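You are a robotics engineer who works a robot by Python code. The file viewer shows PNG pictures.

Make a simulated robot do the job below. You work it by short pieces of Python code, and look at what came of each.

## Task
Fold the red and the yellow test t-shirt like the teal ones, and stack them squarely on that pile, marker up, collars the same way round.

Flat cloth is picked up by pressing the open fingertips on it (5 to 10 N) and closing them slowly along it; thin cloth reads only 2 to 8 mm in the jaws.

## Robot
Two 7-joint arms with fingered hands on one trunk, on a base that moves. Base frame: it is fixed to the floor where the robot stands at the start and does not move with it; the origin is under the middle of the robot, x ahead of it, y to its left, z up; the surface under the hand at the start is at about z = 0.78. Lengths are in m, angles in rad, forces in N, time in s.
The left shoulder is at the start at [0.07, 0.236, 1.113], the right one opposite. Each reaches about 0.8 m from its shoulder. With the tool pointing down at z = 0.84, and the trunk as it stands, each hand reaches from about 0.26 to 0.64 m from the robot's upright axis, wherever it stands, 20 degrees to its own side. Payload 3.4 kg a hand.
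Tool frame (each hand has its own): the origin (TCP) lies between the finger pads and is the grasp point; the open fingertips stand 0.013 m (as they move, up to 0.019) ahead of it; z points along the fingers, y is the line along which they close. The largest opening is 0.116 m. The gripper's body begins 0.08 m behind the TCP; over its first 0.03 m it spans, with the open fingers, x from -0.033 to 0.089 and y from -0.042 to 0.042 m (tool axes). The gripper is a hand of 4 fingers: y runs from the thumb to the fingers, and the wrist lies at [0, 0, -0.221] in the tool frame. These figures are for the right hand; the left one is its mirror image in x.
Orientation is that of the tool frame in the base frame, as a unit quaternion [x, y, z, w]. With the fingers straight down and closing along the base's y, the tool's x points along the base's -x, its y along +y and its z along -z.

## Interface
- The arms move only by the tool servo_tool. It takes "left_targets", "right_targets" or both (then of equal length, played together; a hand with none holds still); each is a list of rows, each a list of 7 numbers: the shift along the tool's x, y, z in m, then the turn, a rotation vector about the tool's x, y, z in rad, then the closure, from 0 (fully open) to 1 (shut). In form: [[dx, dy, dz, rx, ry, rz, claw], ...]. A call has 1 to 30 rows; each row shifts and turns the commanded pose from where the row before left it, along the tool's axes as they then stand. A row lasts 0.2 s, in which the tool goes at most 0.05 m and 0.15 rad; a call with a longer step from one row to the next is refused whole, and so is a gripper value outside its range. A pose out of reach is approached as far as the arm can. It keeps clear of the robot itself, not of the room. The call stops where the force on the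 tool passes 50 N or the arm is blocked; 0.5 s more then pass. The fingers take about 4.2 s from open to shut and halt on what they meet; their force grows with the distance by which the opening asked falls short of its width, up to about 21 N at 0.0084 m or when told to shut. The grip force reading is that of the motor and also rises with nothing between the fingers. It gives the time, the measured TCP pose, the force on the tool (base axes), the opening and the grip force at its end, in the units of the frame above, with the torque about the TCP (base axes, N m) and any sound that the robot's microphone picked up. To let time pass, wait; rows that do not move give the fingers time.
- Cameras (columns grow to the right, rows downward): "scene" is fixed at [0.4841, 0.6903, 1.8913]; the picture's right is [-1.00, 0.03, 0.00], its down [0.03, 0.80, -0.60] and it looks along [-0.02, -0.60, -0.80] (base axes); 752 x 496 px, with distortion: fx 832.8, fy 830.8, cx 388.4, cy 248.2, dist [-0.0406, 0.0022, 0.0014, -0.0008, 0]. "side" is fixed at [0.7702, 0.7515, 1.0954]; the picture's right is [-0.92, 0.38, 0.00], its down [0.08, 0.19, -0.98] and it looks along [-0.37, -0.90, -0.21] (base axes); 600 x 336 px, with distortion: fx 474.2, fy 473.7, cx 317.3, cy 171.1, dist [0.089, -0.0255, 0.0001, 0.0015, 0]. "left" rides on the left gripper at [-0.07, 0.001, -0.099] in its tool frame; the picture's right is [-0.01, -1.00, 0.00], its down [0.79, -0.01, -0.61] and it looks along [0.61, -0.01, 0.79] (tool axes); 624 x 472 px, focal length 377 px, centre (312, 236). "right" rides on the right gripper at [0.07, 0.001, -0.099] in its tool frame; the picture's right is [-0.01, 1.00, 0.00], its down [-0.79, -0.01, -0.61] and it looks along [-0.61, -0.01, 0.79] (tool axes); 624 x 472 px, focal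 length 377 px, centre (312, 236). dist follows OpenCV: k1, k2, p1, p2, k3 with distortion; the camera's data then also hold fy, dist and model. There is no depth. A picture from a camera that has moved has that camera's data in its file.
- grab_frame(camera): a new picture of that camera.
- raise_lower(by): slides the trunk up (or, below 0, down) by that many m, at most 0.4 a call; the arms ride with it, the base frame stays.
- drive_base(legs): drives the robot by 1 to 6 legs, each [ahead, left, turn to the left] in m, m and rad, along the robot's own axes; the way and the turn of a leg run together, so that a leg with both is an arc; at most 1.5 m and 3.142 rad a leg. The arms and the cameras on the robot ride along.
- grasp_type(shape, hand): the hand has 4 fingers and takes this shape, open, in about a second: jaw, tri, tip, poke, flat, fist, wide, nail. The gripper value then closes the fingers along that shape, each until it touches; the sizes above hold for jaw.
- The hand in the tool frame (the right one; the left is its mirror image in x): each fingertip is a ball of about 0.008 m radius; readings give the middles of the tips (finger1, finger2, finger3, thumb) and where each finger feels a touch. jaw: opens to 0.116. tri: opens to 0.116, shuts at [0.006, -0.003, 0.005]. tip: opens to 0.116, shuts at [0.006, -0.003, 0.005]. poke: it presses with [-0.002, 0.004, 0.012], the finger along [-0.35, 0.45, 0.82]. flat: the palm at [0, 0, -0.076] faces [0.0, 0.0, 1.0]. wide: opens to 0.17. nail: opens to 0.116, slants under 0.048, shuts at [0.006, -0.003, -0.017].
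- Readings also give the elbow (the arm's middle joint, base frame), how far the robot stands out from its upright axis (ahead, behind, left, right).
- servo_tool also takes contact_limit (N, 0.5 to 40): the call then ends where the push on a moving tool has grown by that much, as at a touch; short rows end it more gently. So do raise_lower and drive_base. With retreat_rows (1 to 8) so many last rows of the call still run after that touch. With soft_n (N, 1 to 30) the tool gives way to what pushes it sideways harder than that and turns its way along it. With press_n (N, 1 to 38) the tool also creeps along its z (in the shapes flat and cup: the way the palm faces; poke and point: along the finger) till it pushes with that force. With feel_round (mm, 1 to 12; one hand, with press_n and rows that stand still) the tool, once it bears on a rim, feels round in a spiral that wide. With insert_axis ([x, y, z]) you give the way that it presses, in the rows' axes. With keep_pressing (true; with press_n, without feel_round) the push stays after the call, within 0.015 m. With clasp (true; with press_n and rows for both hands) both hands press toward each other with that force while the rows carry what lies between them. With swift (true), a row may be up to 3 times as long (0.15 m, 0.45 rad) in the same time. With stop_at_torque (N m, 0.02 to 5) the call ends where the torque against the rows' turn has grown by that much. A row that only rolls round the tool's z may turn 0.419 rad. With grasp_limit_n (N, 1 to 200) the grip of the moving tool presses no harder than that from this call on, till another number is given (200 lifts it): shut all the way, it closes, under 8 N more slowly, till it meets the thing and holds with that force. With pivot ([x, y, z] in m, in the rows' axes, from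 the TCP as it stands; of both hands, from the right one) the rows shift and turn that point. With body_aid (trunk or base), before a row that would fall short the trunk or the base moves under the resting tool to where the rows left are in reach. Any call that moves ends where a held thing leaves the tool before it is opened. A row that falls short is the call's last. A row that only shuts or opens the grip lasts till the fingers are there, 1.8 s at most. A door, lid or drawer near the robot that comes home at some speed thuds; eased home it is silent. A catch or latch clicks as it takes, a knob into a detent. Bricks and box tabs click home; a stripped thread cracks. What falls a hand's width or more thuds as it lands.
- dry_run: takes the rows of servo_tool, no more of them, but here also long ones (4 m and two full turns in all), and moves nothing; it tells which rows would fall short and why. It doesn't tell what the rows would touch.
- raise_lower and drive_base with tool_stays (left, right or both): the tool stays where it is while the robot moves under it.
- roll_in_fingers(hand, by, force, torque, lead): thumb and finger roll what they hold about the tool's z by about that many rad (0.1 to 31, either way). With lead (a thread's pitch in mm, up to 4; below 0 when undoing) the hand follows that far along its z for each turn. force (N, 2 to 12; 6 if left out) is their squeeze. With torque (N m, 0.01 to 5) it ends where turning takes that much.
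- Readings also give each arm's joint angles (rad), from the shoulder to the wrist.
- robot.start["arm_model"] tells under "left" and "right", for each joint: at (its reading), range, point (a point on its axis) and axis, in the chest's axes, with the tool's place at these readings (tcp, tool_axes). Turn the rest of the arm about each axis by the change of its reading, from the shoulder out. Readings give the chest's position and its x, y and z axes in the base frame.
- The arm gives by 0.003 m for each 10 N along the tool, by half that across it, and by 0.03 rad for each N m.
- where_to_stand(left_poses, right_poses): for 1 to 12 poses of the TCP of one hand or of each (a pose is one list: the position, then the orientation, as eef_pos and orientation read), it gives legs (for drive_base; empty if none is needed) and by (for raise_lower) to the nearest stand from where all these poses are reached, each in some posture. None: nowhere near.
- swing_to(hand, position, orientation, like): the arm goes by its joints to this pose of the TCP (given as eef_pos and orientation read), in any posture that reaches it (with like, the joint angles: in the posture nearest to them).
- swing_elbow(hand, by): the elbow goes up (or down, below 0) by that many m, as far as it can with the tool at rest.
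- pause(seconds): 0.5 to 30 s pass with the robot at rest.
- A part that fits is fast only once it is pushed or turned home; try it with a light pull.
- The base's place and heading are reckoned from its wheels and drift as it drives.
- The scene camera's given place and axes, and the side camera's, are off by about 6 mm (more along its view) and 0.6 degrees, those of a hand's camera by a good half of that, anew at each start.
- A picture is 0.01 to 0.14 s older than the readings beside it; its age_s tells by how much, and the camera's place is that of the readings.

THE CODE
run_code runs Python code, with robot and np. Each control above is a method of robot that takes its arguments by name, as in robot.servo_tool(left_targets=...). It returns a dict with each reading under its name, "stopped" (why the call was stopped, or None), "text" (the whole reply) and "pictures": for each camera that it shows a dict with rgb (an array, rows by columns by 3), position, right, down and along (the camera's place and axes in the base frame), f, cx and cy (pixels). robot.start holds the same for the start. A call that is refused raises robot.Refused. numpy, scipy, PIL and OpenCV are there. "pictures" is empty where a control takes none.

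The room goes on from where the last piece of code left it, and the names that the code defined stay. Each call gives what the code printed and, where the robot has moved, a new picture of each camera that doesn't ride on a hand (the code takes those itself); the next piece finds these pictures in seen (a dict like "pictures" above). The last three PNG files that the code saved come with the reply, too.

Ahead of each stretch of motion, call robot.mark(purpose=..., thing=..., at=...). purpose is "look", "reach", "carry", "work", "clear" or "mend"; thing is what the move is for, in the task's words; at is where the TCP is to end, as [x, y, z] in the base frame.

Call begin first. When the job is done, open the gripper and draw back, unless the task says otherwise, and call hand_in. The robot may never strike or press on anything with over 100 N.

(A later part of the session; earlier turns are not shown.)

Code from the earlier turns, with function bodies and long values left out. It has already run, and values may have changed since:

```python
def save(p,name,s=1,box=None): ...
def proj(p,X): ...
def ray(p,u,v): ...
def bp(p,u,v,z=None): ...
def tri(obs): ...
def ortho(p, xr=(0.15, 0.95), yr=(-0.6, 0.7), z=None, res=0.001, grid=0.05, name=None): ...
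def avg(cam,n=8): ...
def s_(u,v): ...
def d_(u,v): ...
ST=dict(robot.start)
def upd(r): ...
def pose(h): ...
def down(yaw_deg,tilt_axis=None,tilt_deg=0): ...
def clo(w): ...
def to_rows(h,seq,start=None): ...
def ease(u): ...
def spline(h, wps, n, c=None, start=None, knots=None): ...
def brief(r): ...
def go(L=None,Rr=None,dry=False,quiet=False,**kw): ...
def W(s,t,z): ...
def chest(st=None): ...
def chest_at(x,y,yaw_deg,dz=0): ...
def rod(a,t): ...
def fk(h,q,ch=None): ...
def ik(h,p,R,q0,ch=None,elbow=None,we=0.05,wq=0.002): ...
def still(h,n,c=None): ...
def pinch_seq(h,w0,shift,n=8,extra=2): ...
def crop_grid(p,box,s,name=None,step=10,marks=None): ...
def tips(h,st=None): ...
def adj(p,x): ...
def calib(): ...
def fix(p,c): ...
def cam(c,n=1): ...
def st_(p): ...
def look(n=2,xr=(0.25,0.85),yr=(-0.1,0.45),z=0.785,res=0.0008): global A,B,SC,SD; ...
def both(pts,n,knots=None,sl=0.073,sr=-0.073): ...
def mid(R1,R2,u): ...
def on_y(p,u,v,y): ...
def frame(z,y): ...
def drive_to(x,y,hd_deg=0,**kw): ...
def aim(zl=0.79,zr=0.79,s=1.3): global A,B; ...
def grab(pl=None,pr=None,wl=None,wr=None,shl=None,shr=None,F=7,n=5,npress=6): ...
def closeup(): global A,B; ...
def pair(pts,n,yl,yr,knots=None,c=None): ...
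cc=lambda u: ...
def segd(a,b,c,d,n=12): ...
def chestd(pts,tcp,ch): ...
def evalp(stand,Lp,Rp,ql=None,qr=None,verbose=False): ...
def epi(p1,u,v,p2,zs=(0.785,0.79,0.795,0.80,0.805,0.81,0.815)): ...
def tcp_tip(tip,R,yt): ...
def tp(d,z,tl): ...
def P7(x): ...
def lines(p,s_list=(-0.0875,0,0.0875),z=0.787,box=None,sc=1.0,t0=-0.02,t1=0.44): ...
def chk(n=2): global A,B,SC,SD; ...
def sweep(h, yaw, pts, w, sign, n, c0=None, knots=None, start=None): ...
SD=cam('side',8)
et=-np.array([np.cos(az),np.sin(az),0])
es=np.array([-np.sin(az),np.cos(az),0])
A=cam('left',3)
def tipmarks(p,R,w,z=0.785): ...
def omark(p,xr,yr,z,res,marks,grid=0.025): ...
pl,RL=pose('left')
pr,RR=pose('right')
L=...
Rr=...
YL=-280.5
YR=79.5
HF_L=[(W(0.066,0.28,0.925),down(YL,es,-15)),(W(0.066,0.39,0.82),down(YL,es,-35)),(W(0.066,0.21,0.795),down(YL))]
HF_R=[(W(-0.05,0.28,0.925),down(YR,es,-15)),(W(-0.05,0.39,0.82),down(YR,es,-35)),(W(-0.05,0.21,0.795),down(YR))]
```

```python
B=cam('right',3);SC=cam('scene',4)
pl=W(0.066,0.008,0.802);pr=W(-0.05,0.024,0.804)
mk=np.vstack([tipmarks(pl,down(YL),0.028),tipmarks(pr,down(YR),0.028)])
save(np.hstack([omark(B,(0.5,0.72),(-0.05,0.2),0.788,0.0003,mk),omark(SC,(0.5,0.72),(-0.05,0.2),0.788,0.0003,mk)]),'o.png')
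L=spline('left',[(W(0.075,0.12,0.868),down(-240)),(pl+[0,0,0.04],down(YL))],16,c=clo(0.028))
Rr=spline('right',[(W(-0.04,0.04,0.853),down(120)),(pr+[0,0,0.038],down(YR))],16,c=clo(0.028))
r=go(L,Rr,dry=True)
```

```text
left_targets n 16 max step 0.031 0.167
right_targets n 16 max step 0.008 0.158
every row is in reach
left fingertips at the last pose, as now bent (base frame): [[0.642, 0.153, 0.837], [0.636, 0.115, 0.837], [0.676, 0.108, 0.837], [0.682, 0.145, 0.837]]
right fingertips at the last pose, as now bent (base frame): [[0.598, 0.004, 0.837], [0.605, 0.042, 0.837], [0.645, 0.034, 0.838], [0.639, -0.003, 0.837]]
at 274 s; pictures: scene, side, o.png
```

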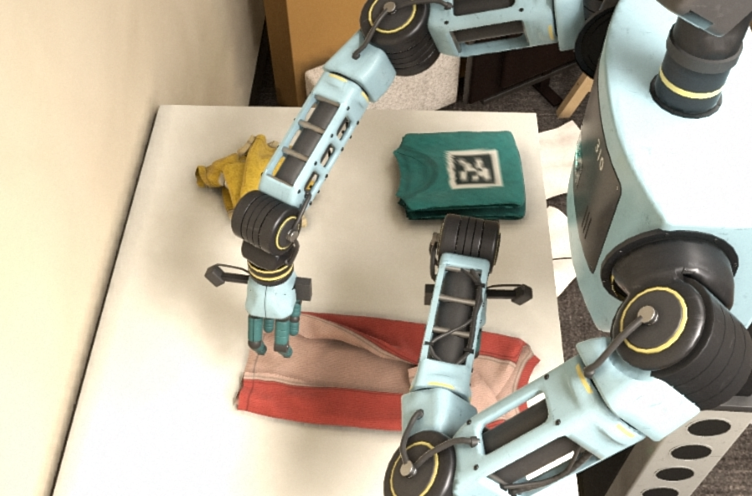

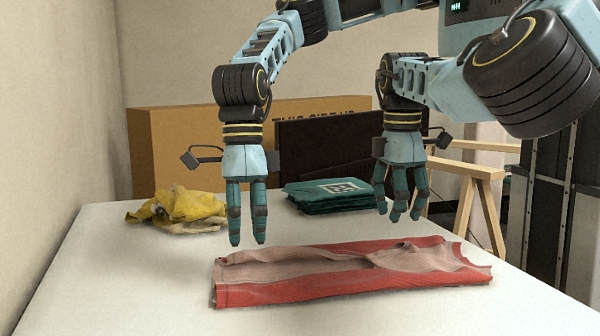

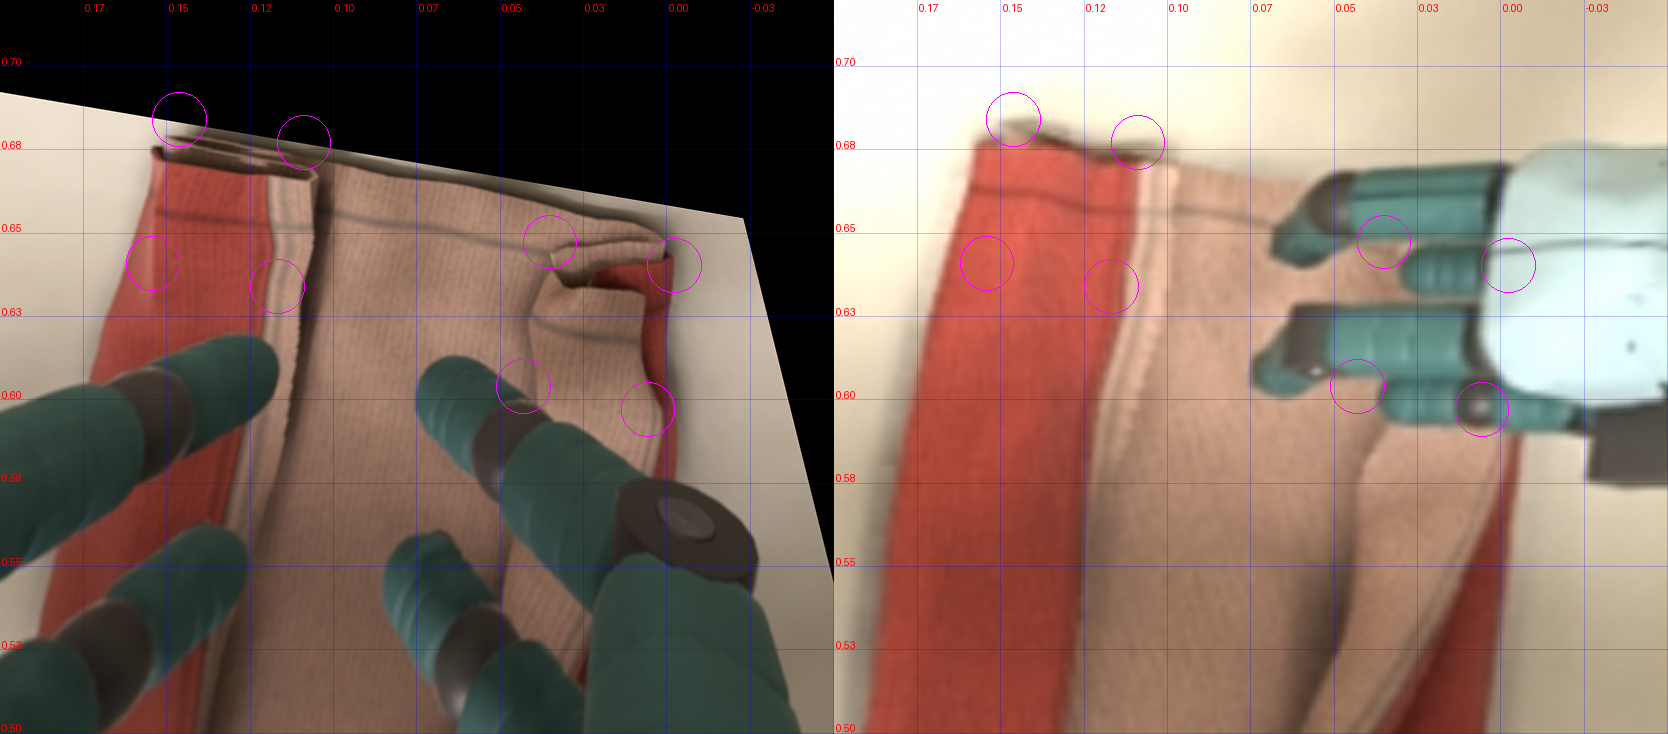

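```python
pl=W(0.064,0.003,0.803);pr=W(-0.051,0.010,0.806)
Rl=down(YL,es,3);Rr_=down(YR,es,4)
L=spline('left',[(W(0.078,0.12,0.868),down(-238)),(pl+[-0.004,0.003,0.04],down(YL+3)),(pl,Rl)],20,c=clo(0.028),knots=[0,0.42,0.84,1])
Rr=spline('right',[(W(-0.04,0.03,0.853),down(122)),(pr+[0,0,0.036],down(YR+3)),(pr,Rr_)],20,c=clo(0.038),knots=[0,0.42,0.84,1])
r=go(L,Rr,dry=True)
```

```text
left_targets n 20 max step 0.03 0.172
right_targets n 20 max step 0.009 0.155
every row is in reach
left fingertips at the last pose, as now bent (base frame): [[0.646, 0.15, 0.799], [0.64, 0.112, 0.799], [0.68, 0.105, 0.797], [0.686, 0.143, 0.797]]
right fingertips at the last pose, as now bent (base frame): [[0.611, 0.001, 0.803], [0.618, 0.038, 0.803], [0.658, 0.031, 0.801], [0.652, -0.007, 0.8]]
at 274 s; pictures: scene, side
```

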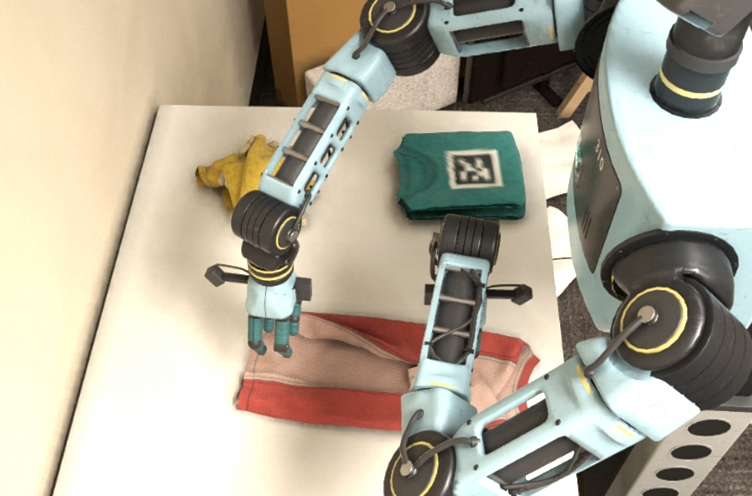

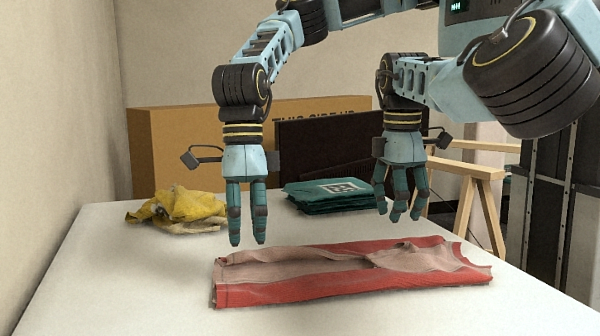

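```python
L=spline('left',[(W(0.078,0.12,0.868),down(-235)),(pl+[-0.004,0.003,0.04],down(YL+3)),(pl,Rl)],23,c=clo(0.028),knots=[0,0.44,0.85,1])
Rr=spline('right',[(W(-0.04,0.03,0.853),down(124)),(pr+[0,0,0.036],down(YR+3)),(pr,Rr_)],23,c=clo(0.038),knots=[0,0.44,0.85,1])
r=go(L,Rr,quiet=True); print(r['stopped'],r['left_eef_pos'],r['right_eef_pos'])
r=go(still('left',6),still('right',6),press_n=7,quiet=True); print(r['left_eef_pos'],r['left_force'],r['right_eef_pos'],r['right_force'])
r=go(pinch_seq('left',0.028,et*0.013,n=9),pinch_seq('right',0.038,et*0.018,n=9),press_n=7)
print(r['left_fingertips'],r['right_fingertips'])
closeup()
```

```text
None [0.6636, 0.1274, 0.8025] [0.6356, 0.016, 0.8057]
[0.6629, 0.127, 0.7955] [-1.1, 0.3, 5.4] [0.6348, 0.016, 0.7958] [-1.1, 0.0, 6.6]
t 283.8 stopped: None base [0.1223, 0.1172, -0.095] chest z 1.2726
  left [0.6504, 0.1292, 0.7939] F [0.6, -2.4, 6.7] w 0.0133 g 21.4 q [1.065, 0.065, -1.566, 0.731, 1.272, -1.222, -2.508] elb [0.452, 0.314, 1.14]
  right [0.6172, 0.0187, 0.7939] F [1.8, 0.4, 6.9] w 0.0121 g 20.8 q [1.194, 0.106, -1.876, 0.89, -1.611, 1.11, 0.925] elb [0.419, -0.148, 1.163]
  | left joints allow a turn about the tool's z of: [0.349, -5.585]
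  | right joints allow a turn about the tool's z of: [2.094, -3.84]
[[-0.0187, 0.0072, 0.0009], [0.0186, 0.0076, 0.0016], [0.0193, -0.008, 0.0018], [-0.0186, -0.0097, 0.0025]] [[0.0189, 0.0056, -0.0002], [-0.019, 0.0087, 0.002], [-0.0195, -0.0088, 0.0019], [0.0193, -0.0077, 0.0016]]
at 284 s; pictures: scene, side, h.png
```

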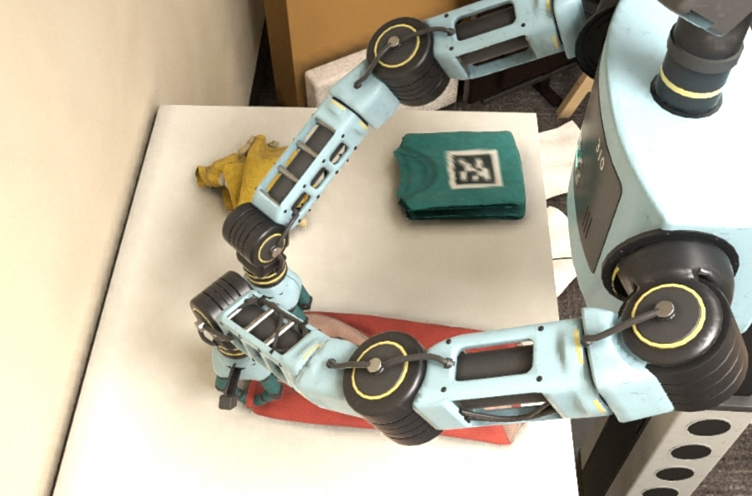

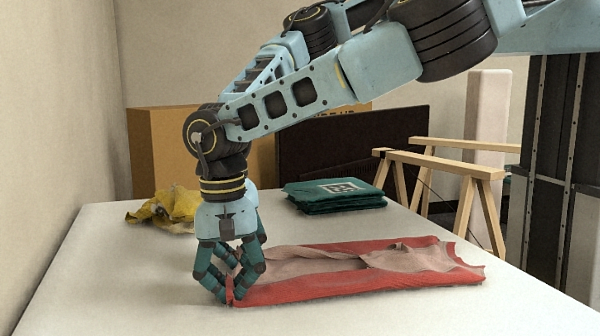

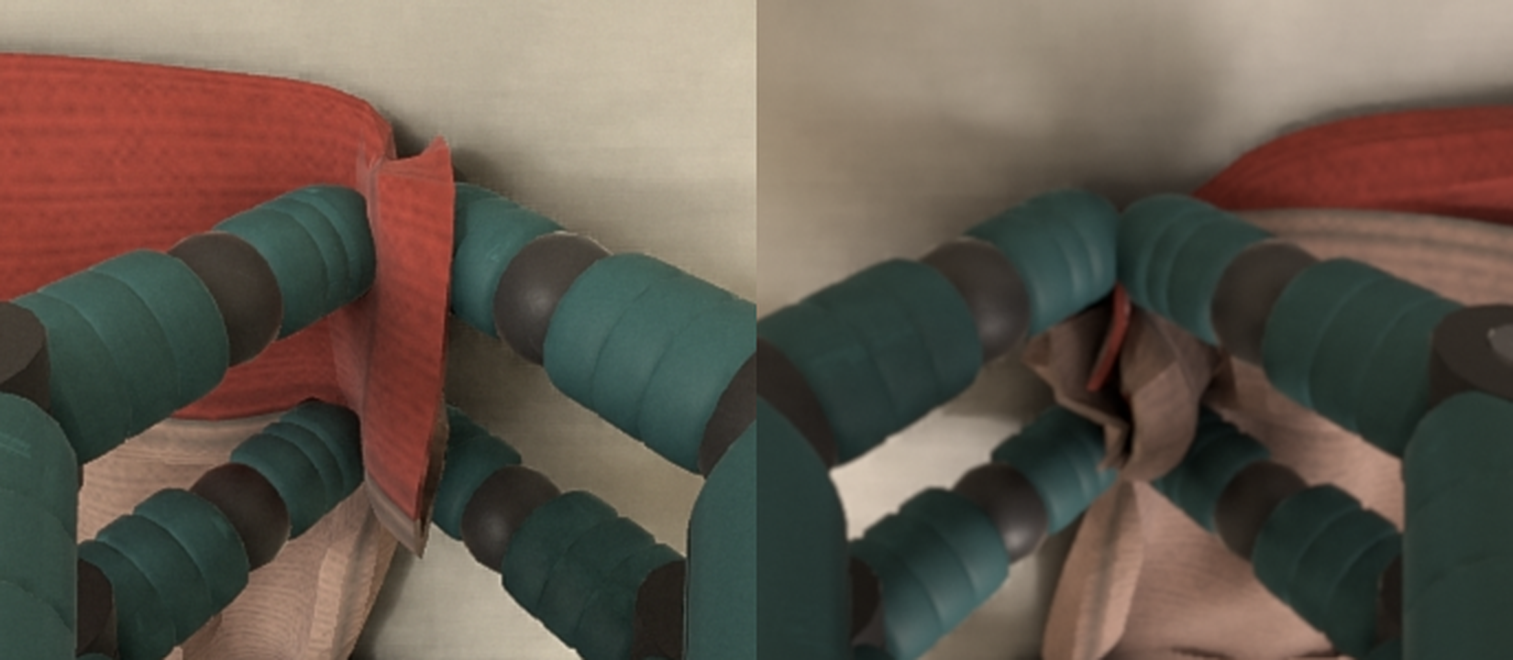

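```python
robot.mark(purpose="work",thing="red t-shirt, fold hem up to the shoulders",at=list(W(0.007,0.372,0.822)))
print(st_(pose('left')[0]),st_(pose('right')[0]))
def both2(pts,n,knots=None,sl=0.064,sr=-0.052,c=None):
    L=spline('left',[(W(sl,t,z),down(YL,es,p)) for t,z,p in pts],n,knots=knots,c=c)
    Rr=spline('right',[(W(sr,t+dt_r,z),down(YR,es,p)) for t,z,p in pts],n,knots=knots,c=c)
    return L,Rr
dt_r=0.003
L,Rr=both2([(0.042,0.862,-3),(0.11,0.925,-12)],9)
r=go(L,Rr)
closeup()
```

```text
[0.0622 0.0161 0.7939] [-0.0525  0.0286  0.7939]
t 286.6 stopped: None base [0.1223, 0.1172, -0.095] chest z 1.2717
  left [0.5581, 0.1494, 0.9231] F [0.4, -0.6, 0.6] w 0.0113 g 20.6 q [1.211, 0.592, -1.609, 1.936, 0.998, -1.401, -1.831] elb [0.452, 0.454, 1.185]
  right [0.5338, 0.035, 0.9236] F [0.9, 0.1, 0.1] w 0.0113 g 21.2 q [1.524, 0.421, -1.936, 1.904, -1.96, 1.236, 1.682] elb [0.418, -0.234, 1.25]
  | left joints allow a turn about the tool's z of: [1.222, -5.76]
  | right joints allow a turn about the tool's z of: [1.396, -4.712]
at 287 s; pictures: scene, side, h.png
```

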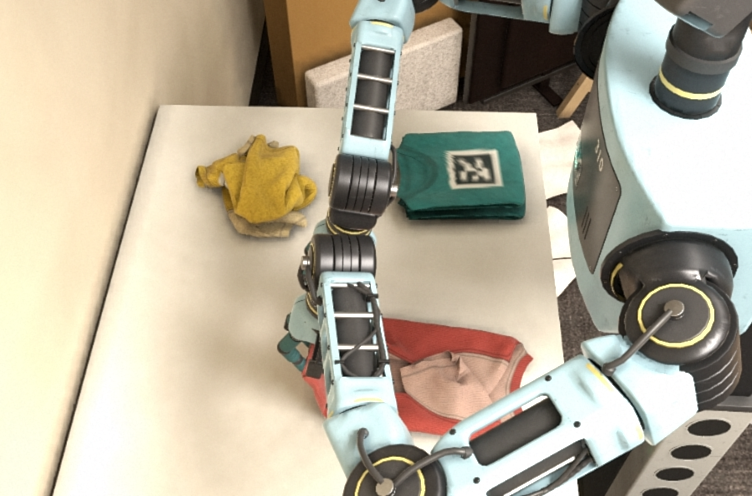

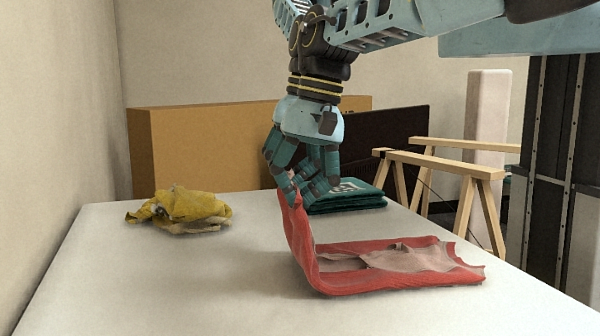

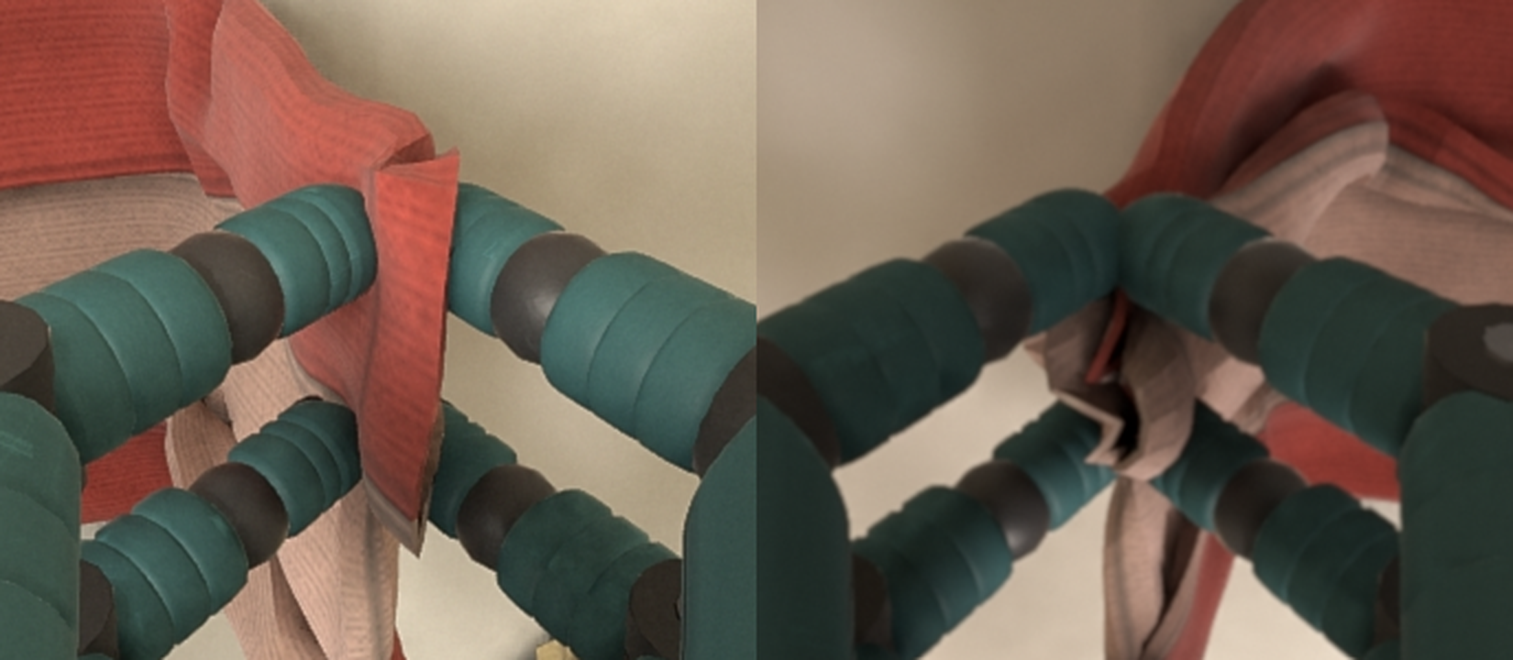

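```python
bx,by,th=ST['robot x, y, heading']
r=drive_to(bx+et[0]*0.18,by+et[1]*0.18,np.degrees(th))
print(st_(pose('left')[0]),st_(pose('right')[0]))
L,Rr=both2([(0.343,0.885,-25),(0.368,0.828,-35)],9)
d=go(L,Rr,dry=True)
if 'every row is in reach' in d['text']:
    r=go(L,Rr)
chk(2)
```

```text
t 288.6 stopped: None base [-0.0577, 0.1489, -0.101] chest z 1.2717
  left [0.3764, 0.1812, 0.9231] F [-0.2, -0.6, 0.5] w 0.0113 g 21.3 q [1.211, 0.588, -1.611, 1.934, 0.997, -1.401, -1.831] elb [0.273, 0.486, 1.185]
  right [0.3517, 0.067, 0.9239] F [1.0, 0.1, 0.7] w 0.0109 g 21.8 q [1.524, 0.421, -1.937, 1.908, -1.965, 1.237, 1.686] elb [0.237, -0.202, 1.249]
[0.0634 0.295  0.9231] [-0.0534  0.2985  0.9239]
left_targets n 9 max step 0.021 0.071
right_targets n 9 max step 0.021 0.073
every row is in reach
left fingertips at the last pose, as now bent (base frame): [[0.304, 0.215, 0.823], [0.297, 0.177, 0.821], [0.309, 0.175, 0.83], [0.318, 0.211, 0.83]]
right fingertips at the last pose, as now bent (base frame): [[0.275, 0.064, 0.823], [0.28, 0.101, 0.821], [0.294, 0.099, 0.831], [0.286, 0.062, 0.83]]
t 291.6 stopped: None base [-0.0578, 0.1489, -0.101] chest z 1.2716
  left [0.3053, 0.1952, 0.8278] F [0.7, -0.3, 1.4] w 0.0113 g 20.6 q [0.92, 0.614, -1.943, 2.087, 0.073, -1.37, -1.346] elb [0.23, 0.498, 1.119]
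  right [0.282, 0.0816, 0.8273] F [1.6, 0.8, 1.7] w 0.0101 g 20.8 q [1.257, 0.183, -2.26, 1.974, -2.724, 1.457, 2.314] elb [0.236, -0.142, 1.17]
  | left joints allow a turn about the tool's z of: [2.269, -5.76]
  | right joints allow a turn about the tool's z of: [0.873, -5.585]
at 292 s; pictures: scene, side, h.png, o.png
```

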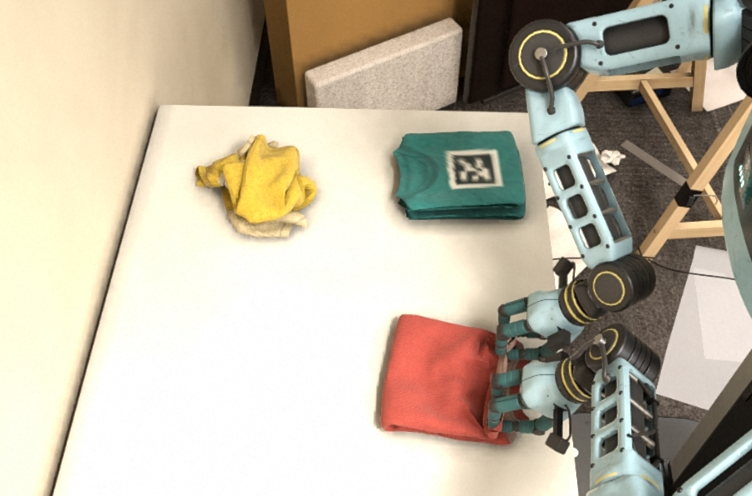

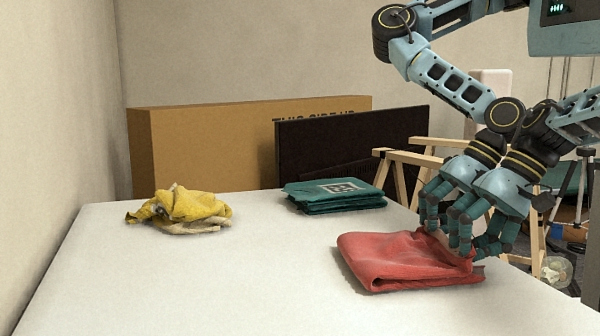

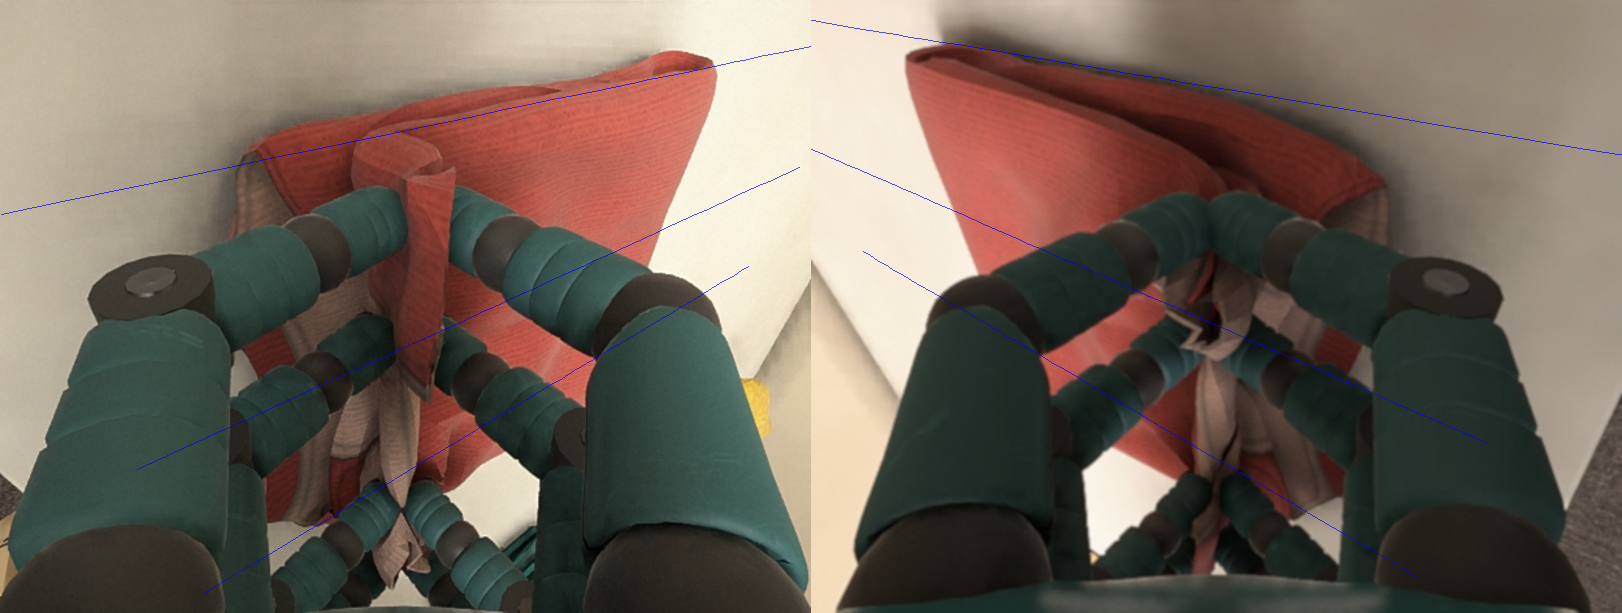

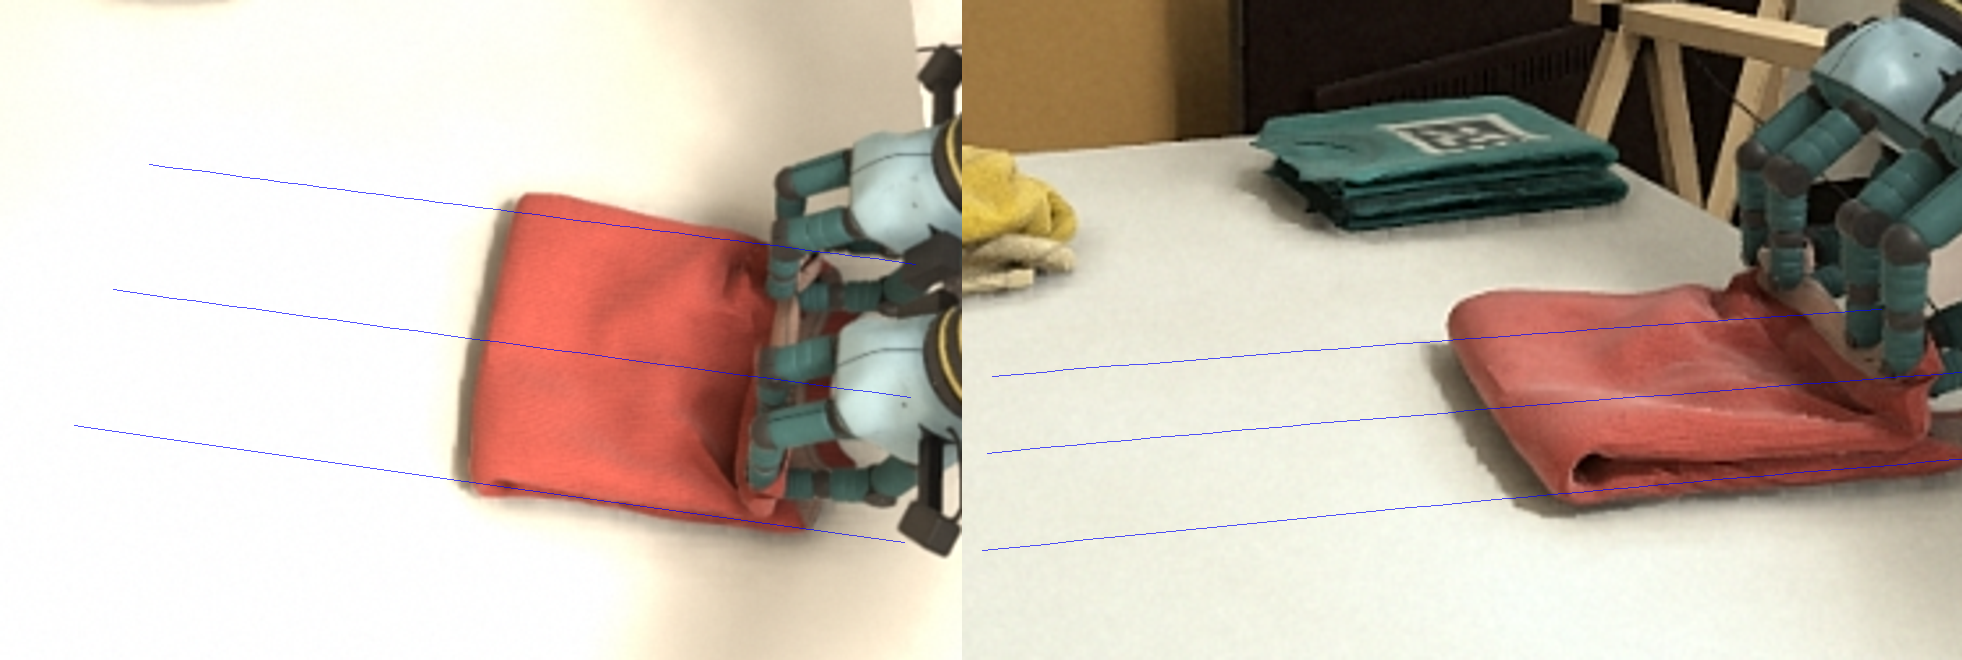

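```python
for u,v in [(399,322),(390,365),(382,410)]: print(st_(bp(SC,u,v,0.795)))
for u,v in [(337.5,240),(352,265),(369,287)]: print('sd',st_(bp(SD,u,v,0.797)))
print('collar L',st_(bp(SD,485,266,0.792)),'shoulder corner',st_(bp(SD,485,279,0.786)),st_(bp(SC,510,442,0.786)))
print('A',[st_(bp(A,u/1.3,v/1.3,z)) for u,v,z in [(250,148,0.788),(715,70,0.797)]])
print('B',[st_(bp(B,(u-811)/1.3,v/1.3,z)) for u,v,z in [(1388,188,0.79),(906,60,0.797),(1330,497,0.79)]])
crop_grid(SD,(325,205,515,305),8,'c.png',step=10)
```

```text
[-0.0814  0.2057  0.795 ]
[-0.0057  0.203   0.795 ]
[0.068  0.2023 0.795 ]
sd [-0.0873  0.2063  0.797 ]
sd [0.0247 0.2016 0.797 ]
sd [0.1028 0.2042 0.797 ]
collar L [0.0559 0.4085 0.792 ] shoulder corner [0.0871 0.3903 0.786 ] [0.0855 0.3876 0.786 ]
A [array([0.0913, 0.387 , 0.788 ]), array([0.0893, 0.1837, 0.797 ])]
B [array([-0.0715,  0.3958,  0.79  ]), array([-0.0808,  0.1908,  0.797 ]), array([0.0628, 0.3995, 0.79  ])]
at 292 s; pictures: c.png
```

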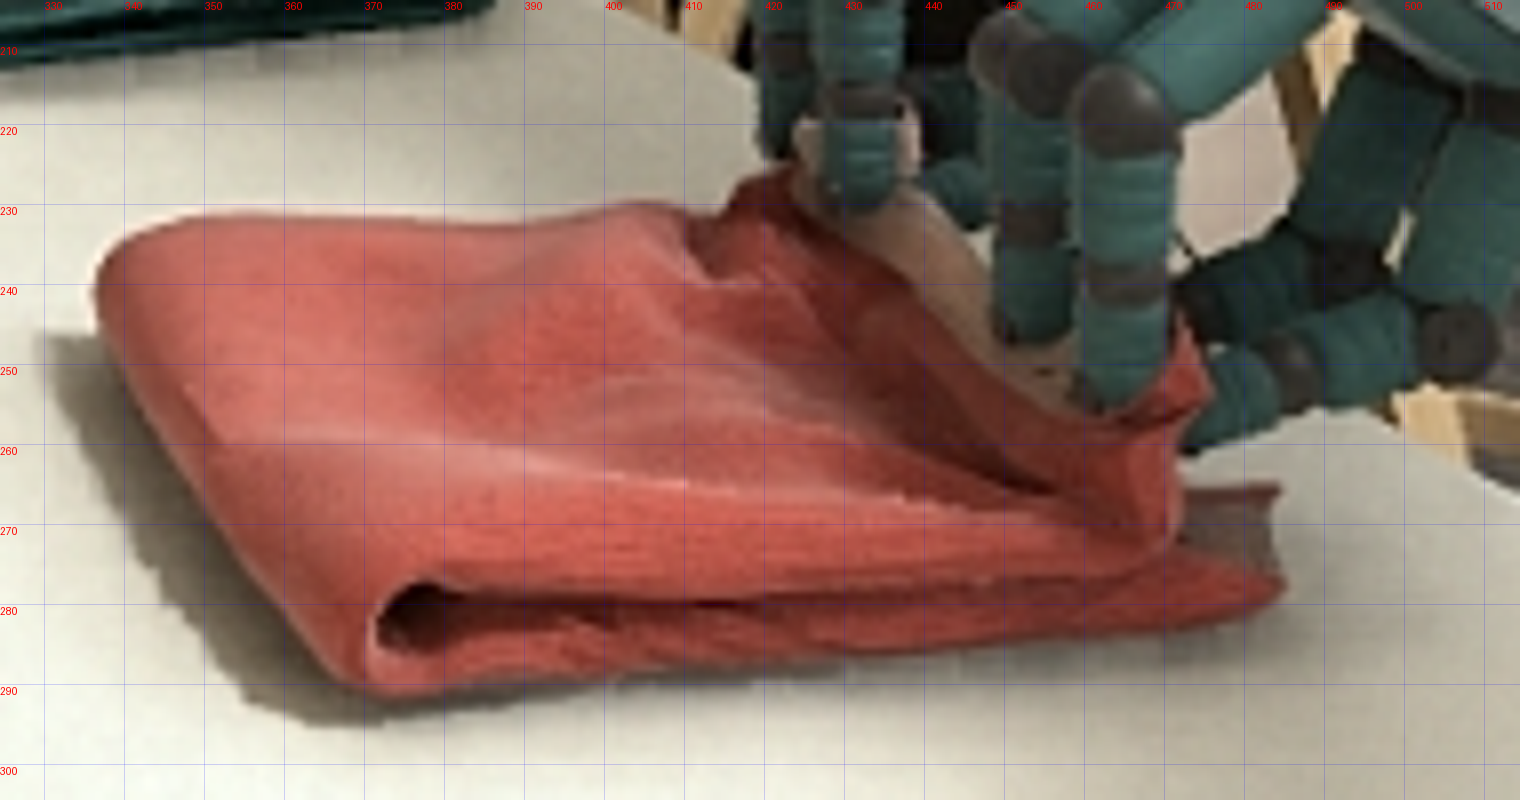

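```python
L,Rr=both2([(0.392,0.814,-38)],4)
def rel(h,s,Y,dt):
    pts=[(0.393,0.815,-37,0.008),(0.396,0.817,-35,0.016),(0.402,0.818,-31,0.024),(0.411,0.819,-26,0.03),(0.421,0.820,-21,0.035),(0.428,0.826,-16,0.04),(0.428,0.84,-11,0.044),(0.418,0.856,-7,0.048)]
    return [(W(s,t+dt,z),down(Y,es,p),clo(w)) for t,z,p,w in pts]
L+=rel('left',0.065,YL,0); Rr+=rel('right',-0.054,YR,0.003)
d=go(L,Rr,dry=True)
```

```text
left_targets n 12 max step 0.019 0.087
right_targets n 12 max step 0.019 0.087
every row is in reach
left fingertips at the last pose, as now bent (base frame): [[0.254, 0.225, 0.854], [0.245, 0.188, 0.853], [0.26, 0.185, 0.855], [0.27, 0.221, 0.854]]
right fingertips at the last pose, as now bent (base frame): [[0.223, 0.071, 0.854], [0.228, 0.109, 0.853], [0.244, 0.106, 0.854], [0.235, 0.07, 0.854]]
at 292 s; pictures: scene, side
```

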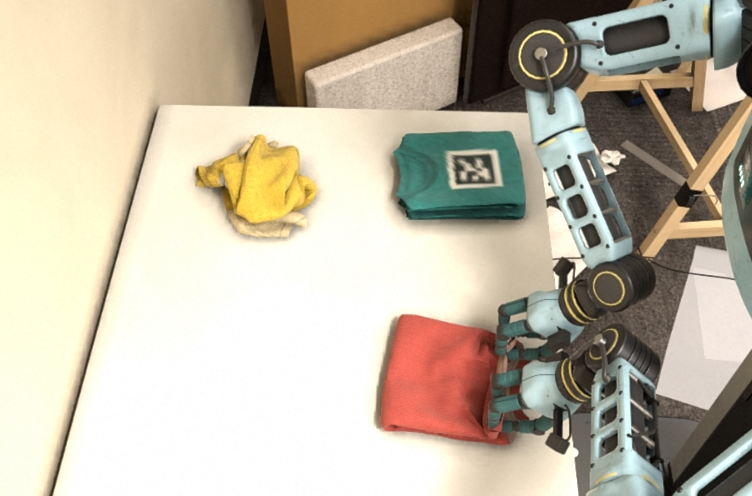

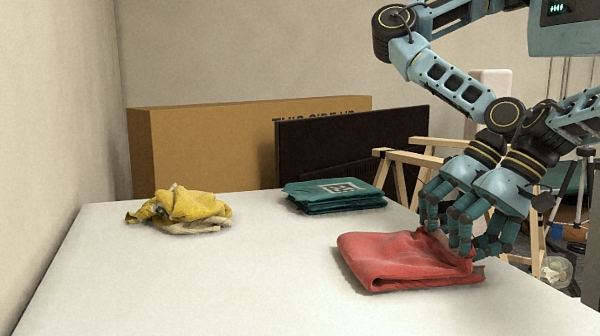

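```python
L2=spline('left',[(W(0.068,0.34,0.872),down(YL,es,-3)),(W(0.068,0.215,0.853),down(YL))],9,start=L[-1][:2],c=clo(0.05))
R2=spline('right',[(W(-0.052,0.34,0.872),down(YR,es,-3)),(W(-0.052,0.217,0.853),down(YR))],9,start=Rr[-1][:2],c=clo(0.05))
r=go(L[:4],Rr[:4],quiet=True)
robot.mark(purpose="reach",thing="red t-shirt, folded packet at its crease",at=list(W(0.008,0.215,0.80)))
r=go(L[4:]+L2,Rr[4:]+R2)
chk(3)
crop_grid(SD,(325,205,515,305),8,'c.png',step=10)
```

```text
t 296.8 stopped: None base [-0.0578, 0.1489, -0.101] chest z 1.2712
  left [0.456, 0.1706, 0.8533] F [-1.2, -0.1, 1.3] w 0.0491 g 0.1 q [1.159, 0.307, -1.581, 1.215, 1.241, -1.306, -2.271] elb [0.285, 0.411, 1.163]
  right [0.4314, 0.0533, 0.8529] F [-0.2, 0.1, 0.5] w 0.0495 g 0.1 q [1.34, 0.251, -1.88, 1.248, -1.682, 1.152, 1.14] elb [0.244, -0.156, 1.201]
  | left joints allow a turn about the tool's z of: [0.698, -5.76]
  | right joints allow a turn about the tool's z of: [1.92, -4.014]
at 297 s; pictures: scene, side, h.png, o.png, c.png
```

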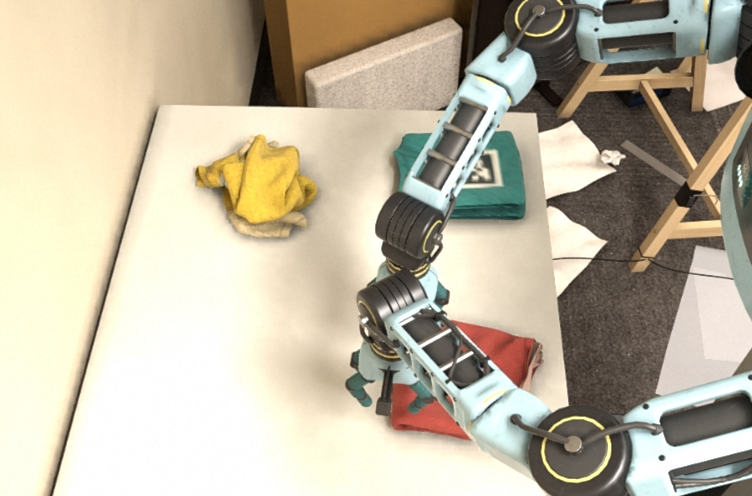

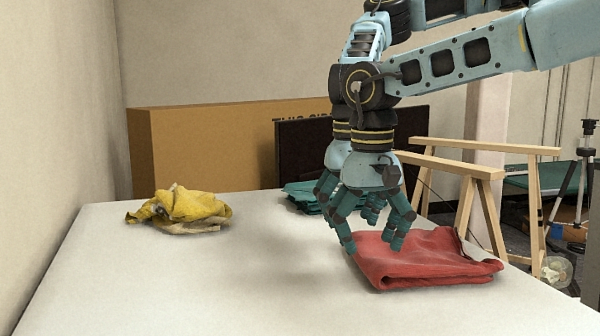

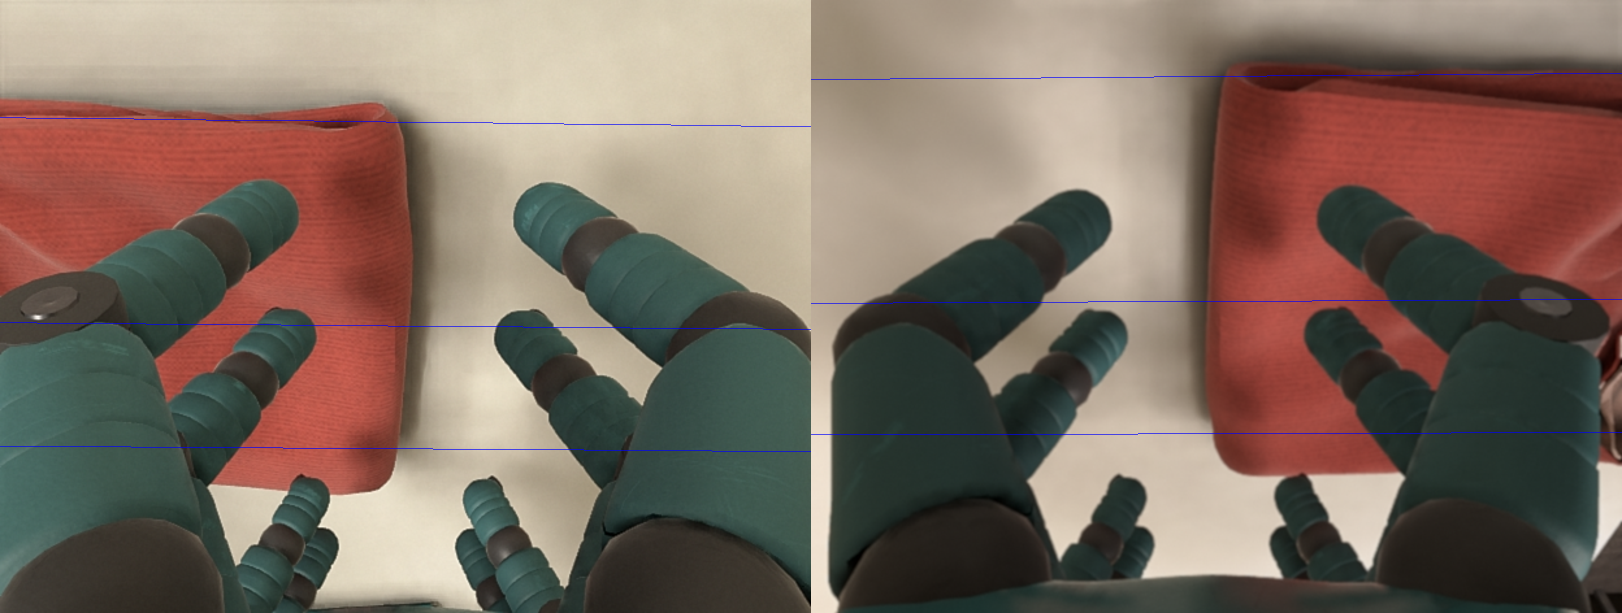

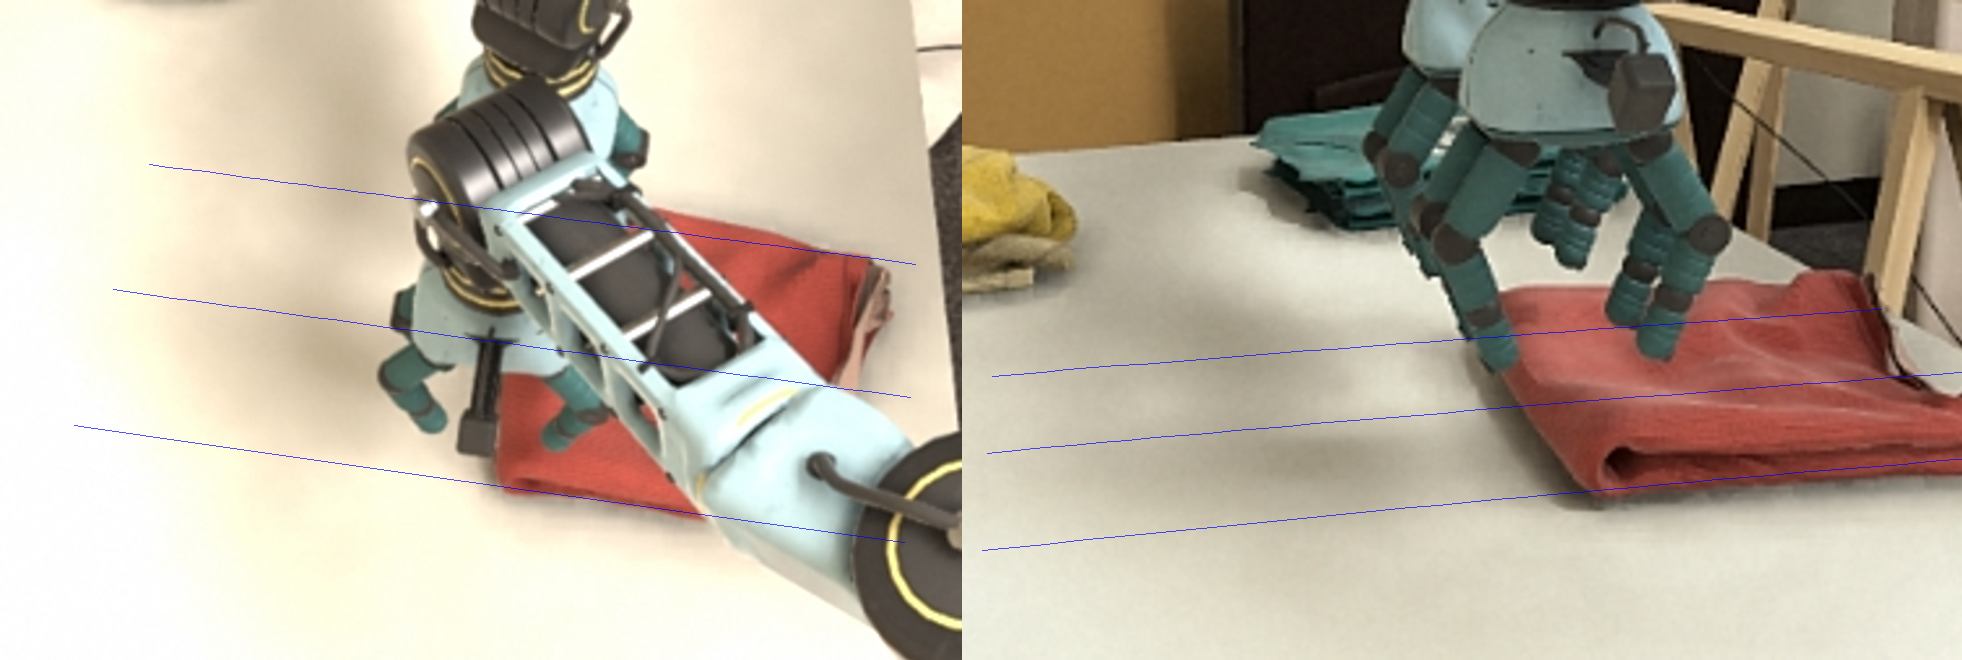

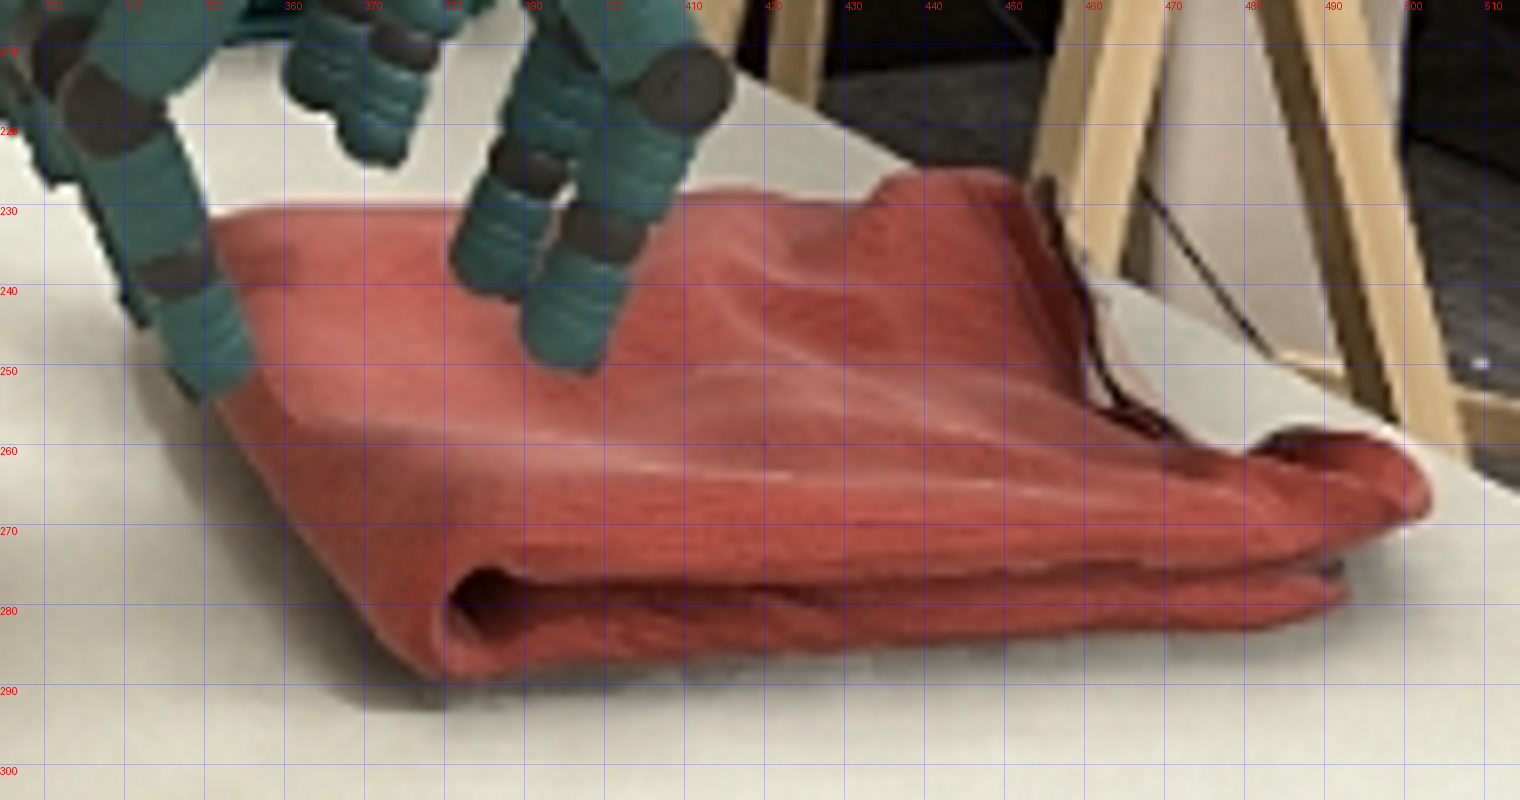

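```python
for u,v in [(408,150),(412,260),(404,400)]: print(st_(bp(A,u/1.3,v/1.3,0.795)))
for u,v in [(1222,100),(1210,250),(1208,400)]: print(st_(bp(B,(u-811)/1.3,v/1.3,0.795)))
pl=W(0.063,0.229,0.808);pr=W(-0.053,0.231,0.808)
L=spline('left',[(pl,down(YL,es,7))],5,c=clo(0.046)); Rr=spline('right',[(pr,down(YR,es,7))],5,c=clo(0.046))
r=go(L,Rr,quiet=True); print(r['stopped'],r['left_eef_pos'],r['right_eef_pos'],r['left_force'],r['right_force'])
r=go(still('left',7),still('right',7),press_n=7,quiet=True); print(r['left_eef_pos'],r['left_force'],r['right_eef_pos'],r['right_force'])
print(tips('left'),tips('right'))
A=cam('left',2);B=cam('right',2)
save(np.hstack([A['rgb'],B['rgb']]),'h.png',1.3)
```

```text
[0.0809 0.214  0.795 ]
[0.0388 0.2119 0.795 ]
[-0.0394  0.2142  0.795 ]
[-0.0824  0.2195  0.795 ]
[-0.0295  0.215   0.795 ]
[0.0526 0.2127 0.795 ]
None [0.4414, 0.1694, 0.8077] [0.4188, 0.055, 0.808] [-1.7, -1.2, 1.0] [-0.2, 0.1, 0.3]
[0.4406, 0.1693, 0.799] [-0.5, -0.5, 2.0] [0.4181, 0.0555, 0.7976] [-0.1, -0.7, 7.1]
[[0.4125 0.1934 0.798 ]
 [0.406  0.1561 0.7977]
 [0.4654 0.1459 0.7902]
 [0.4737 0.1807 0.7903]] [[0.3839 0.0425 0.7961]
 [0.391  0.0789 0.7975]
 [0.45   0.0686 0.7895]
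 [0.4447 0.0308 0.7896]]
at 301 s; pictures: scene, side, h.png
```

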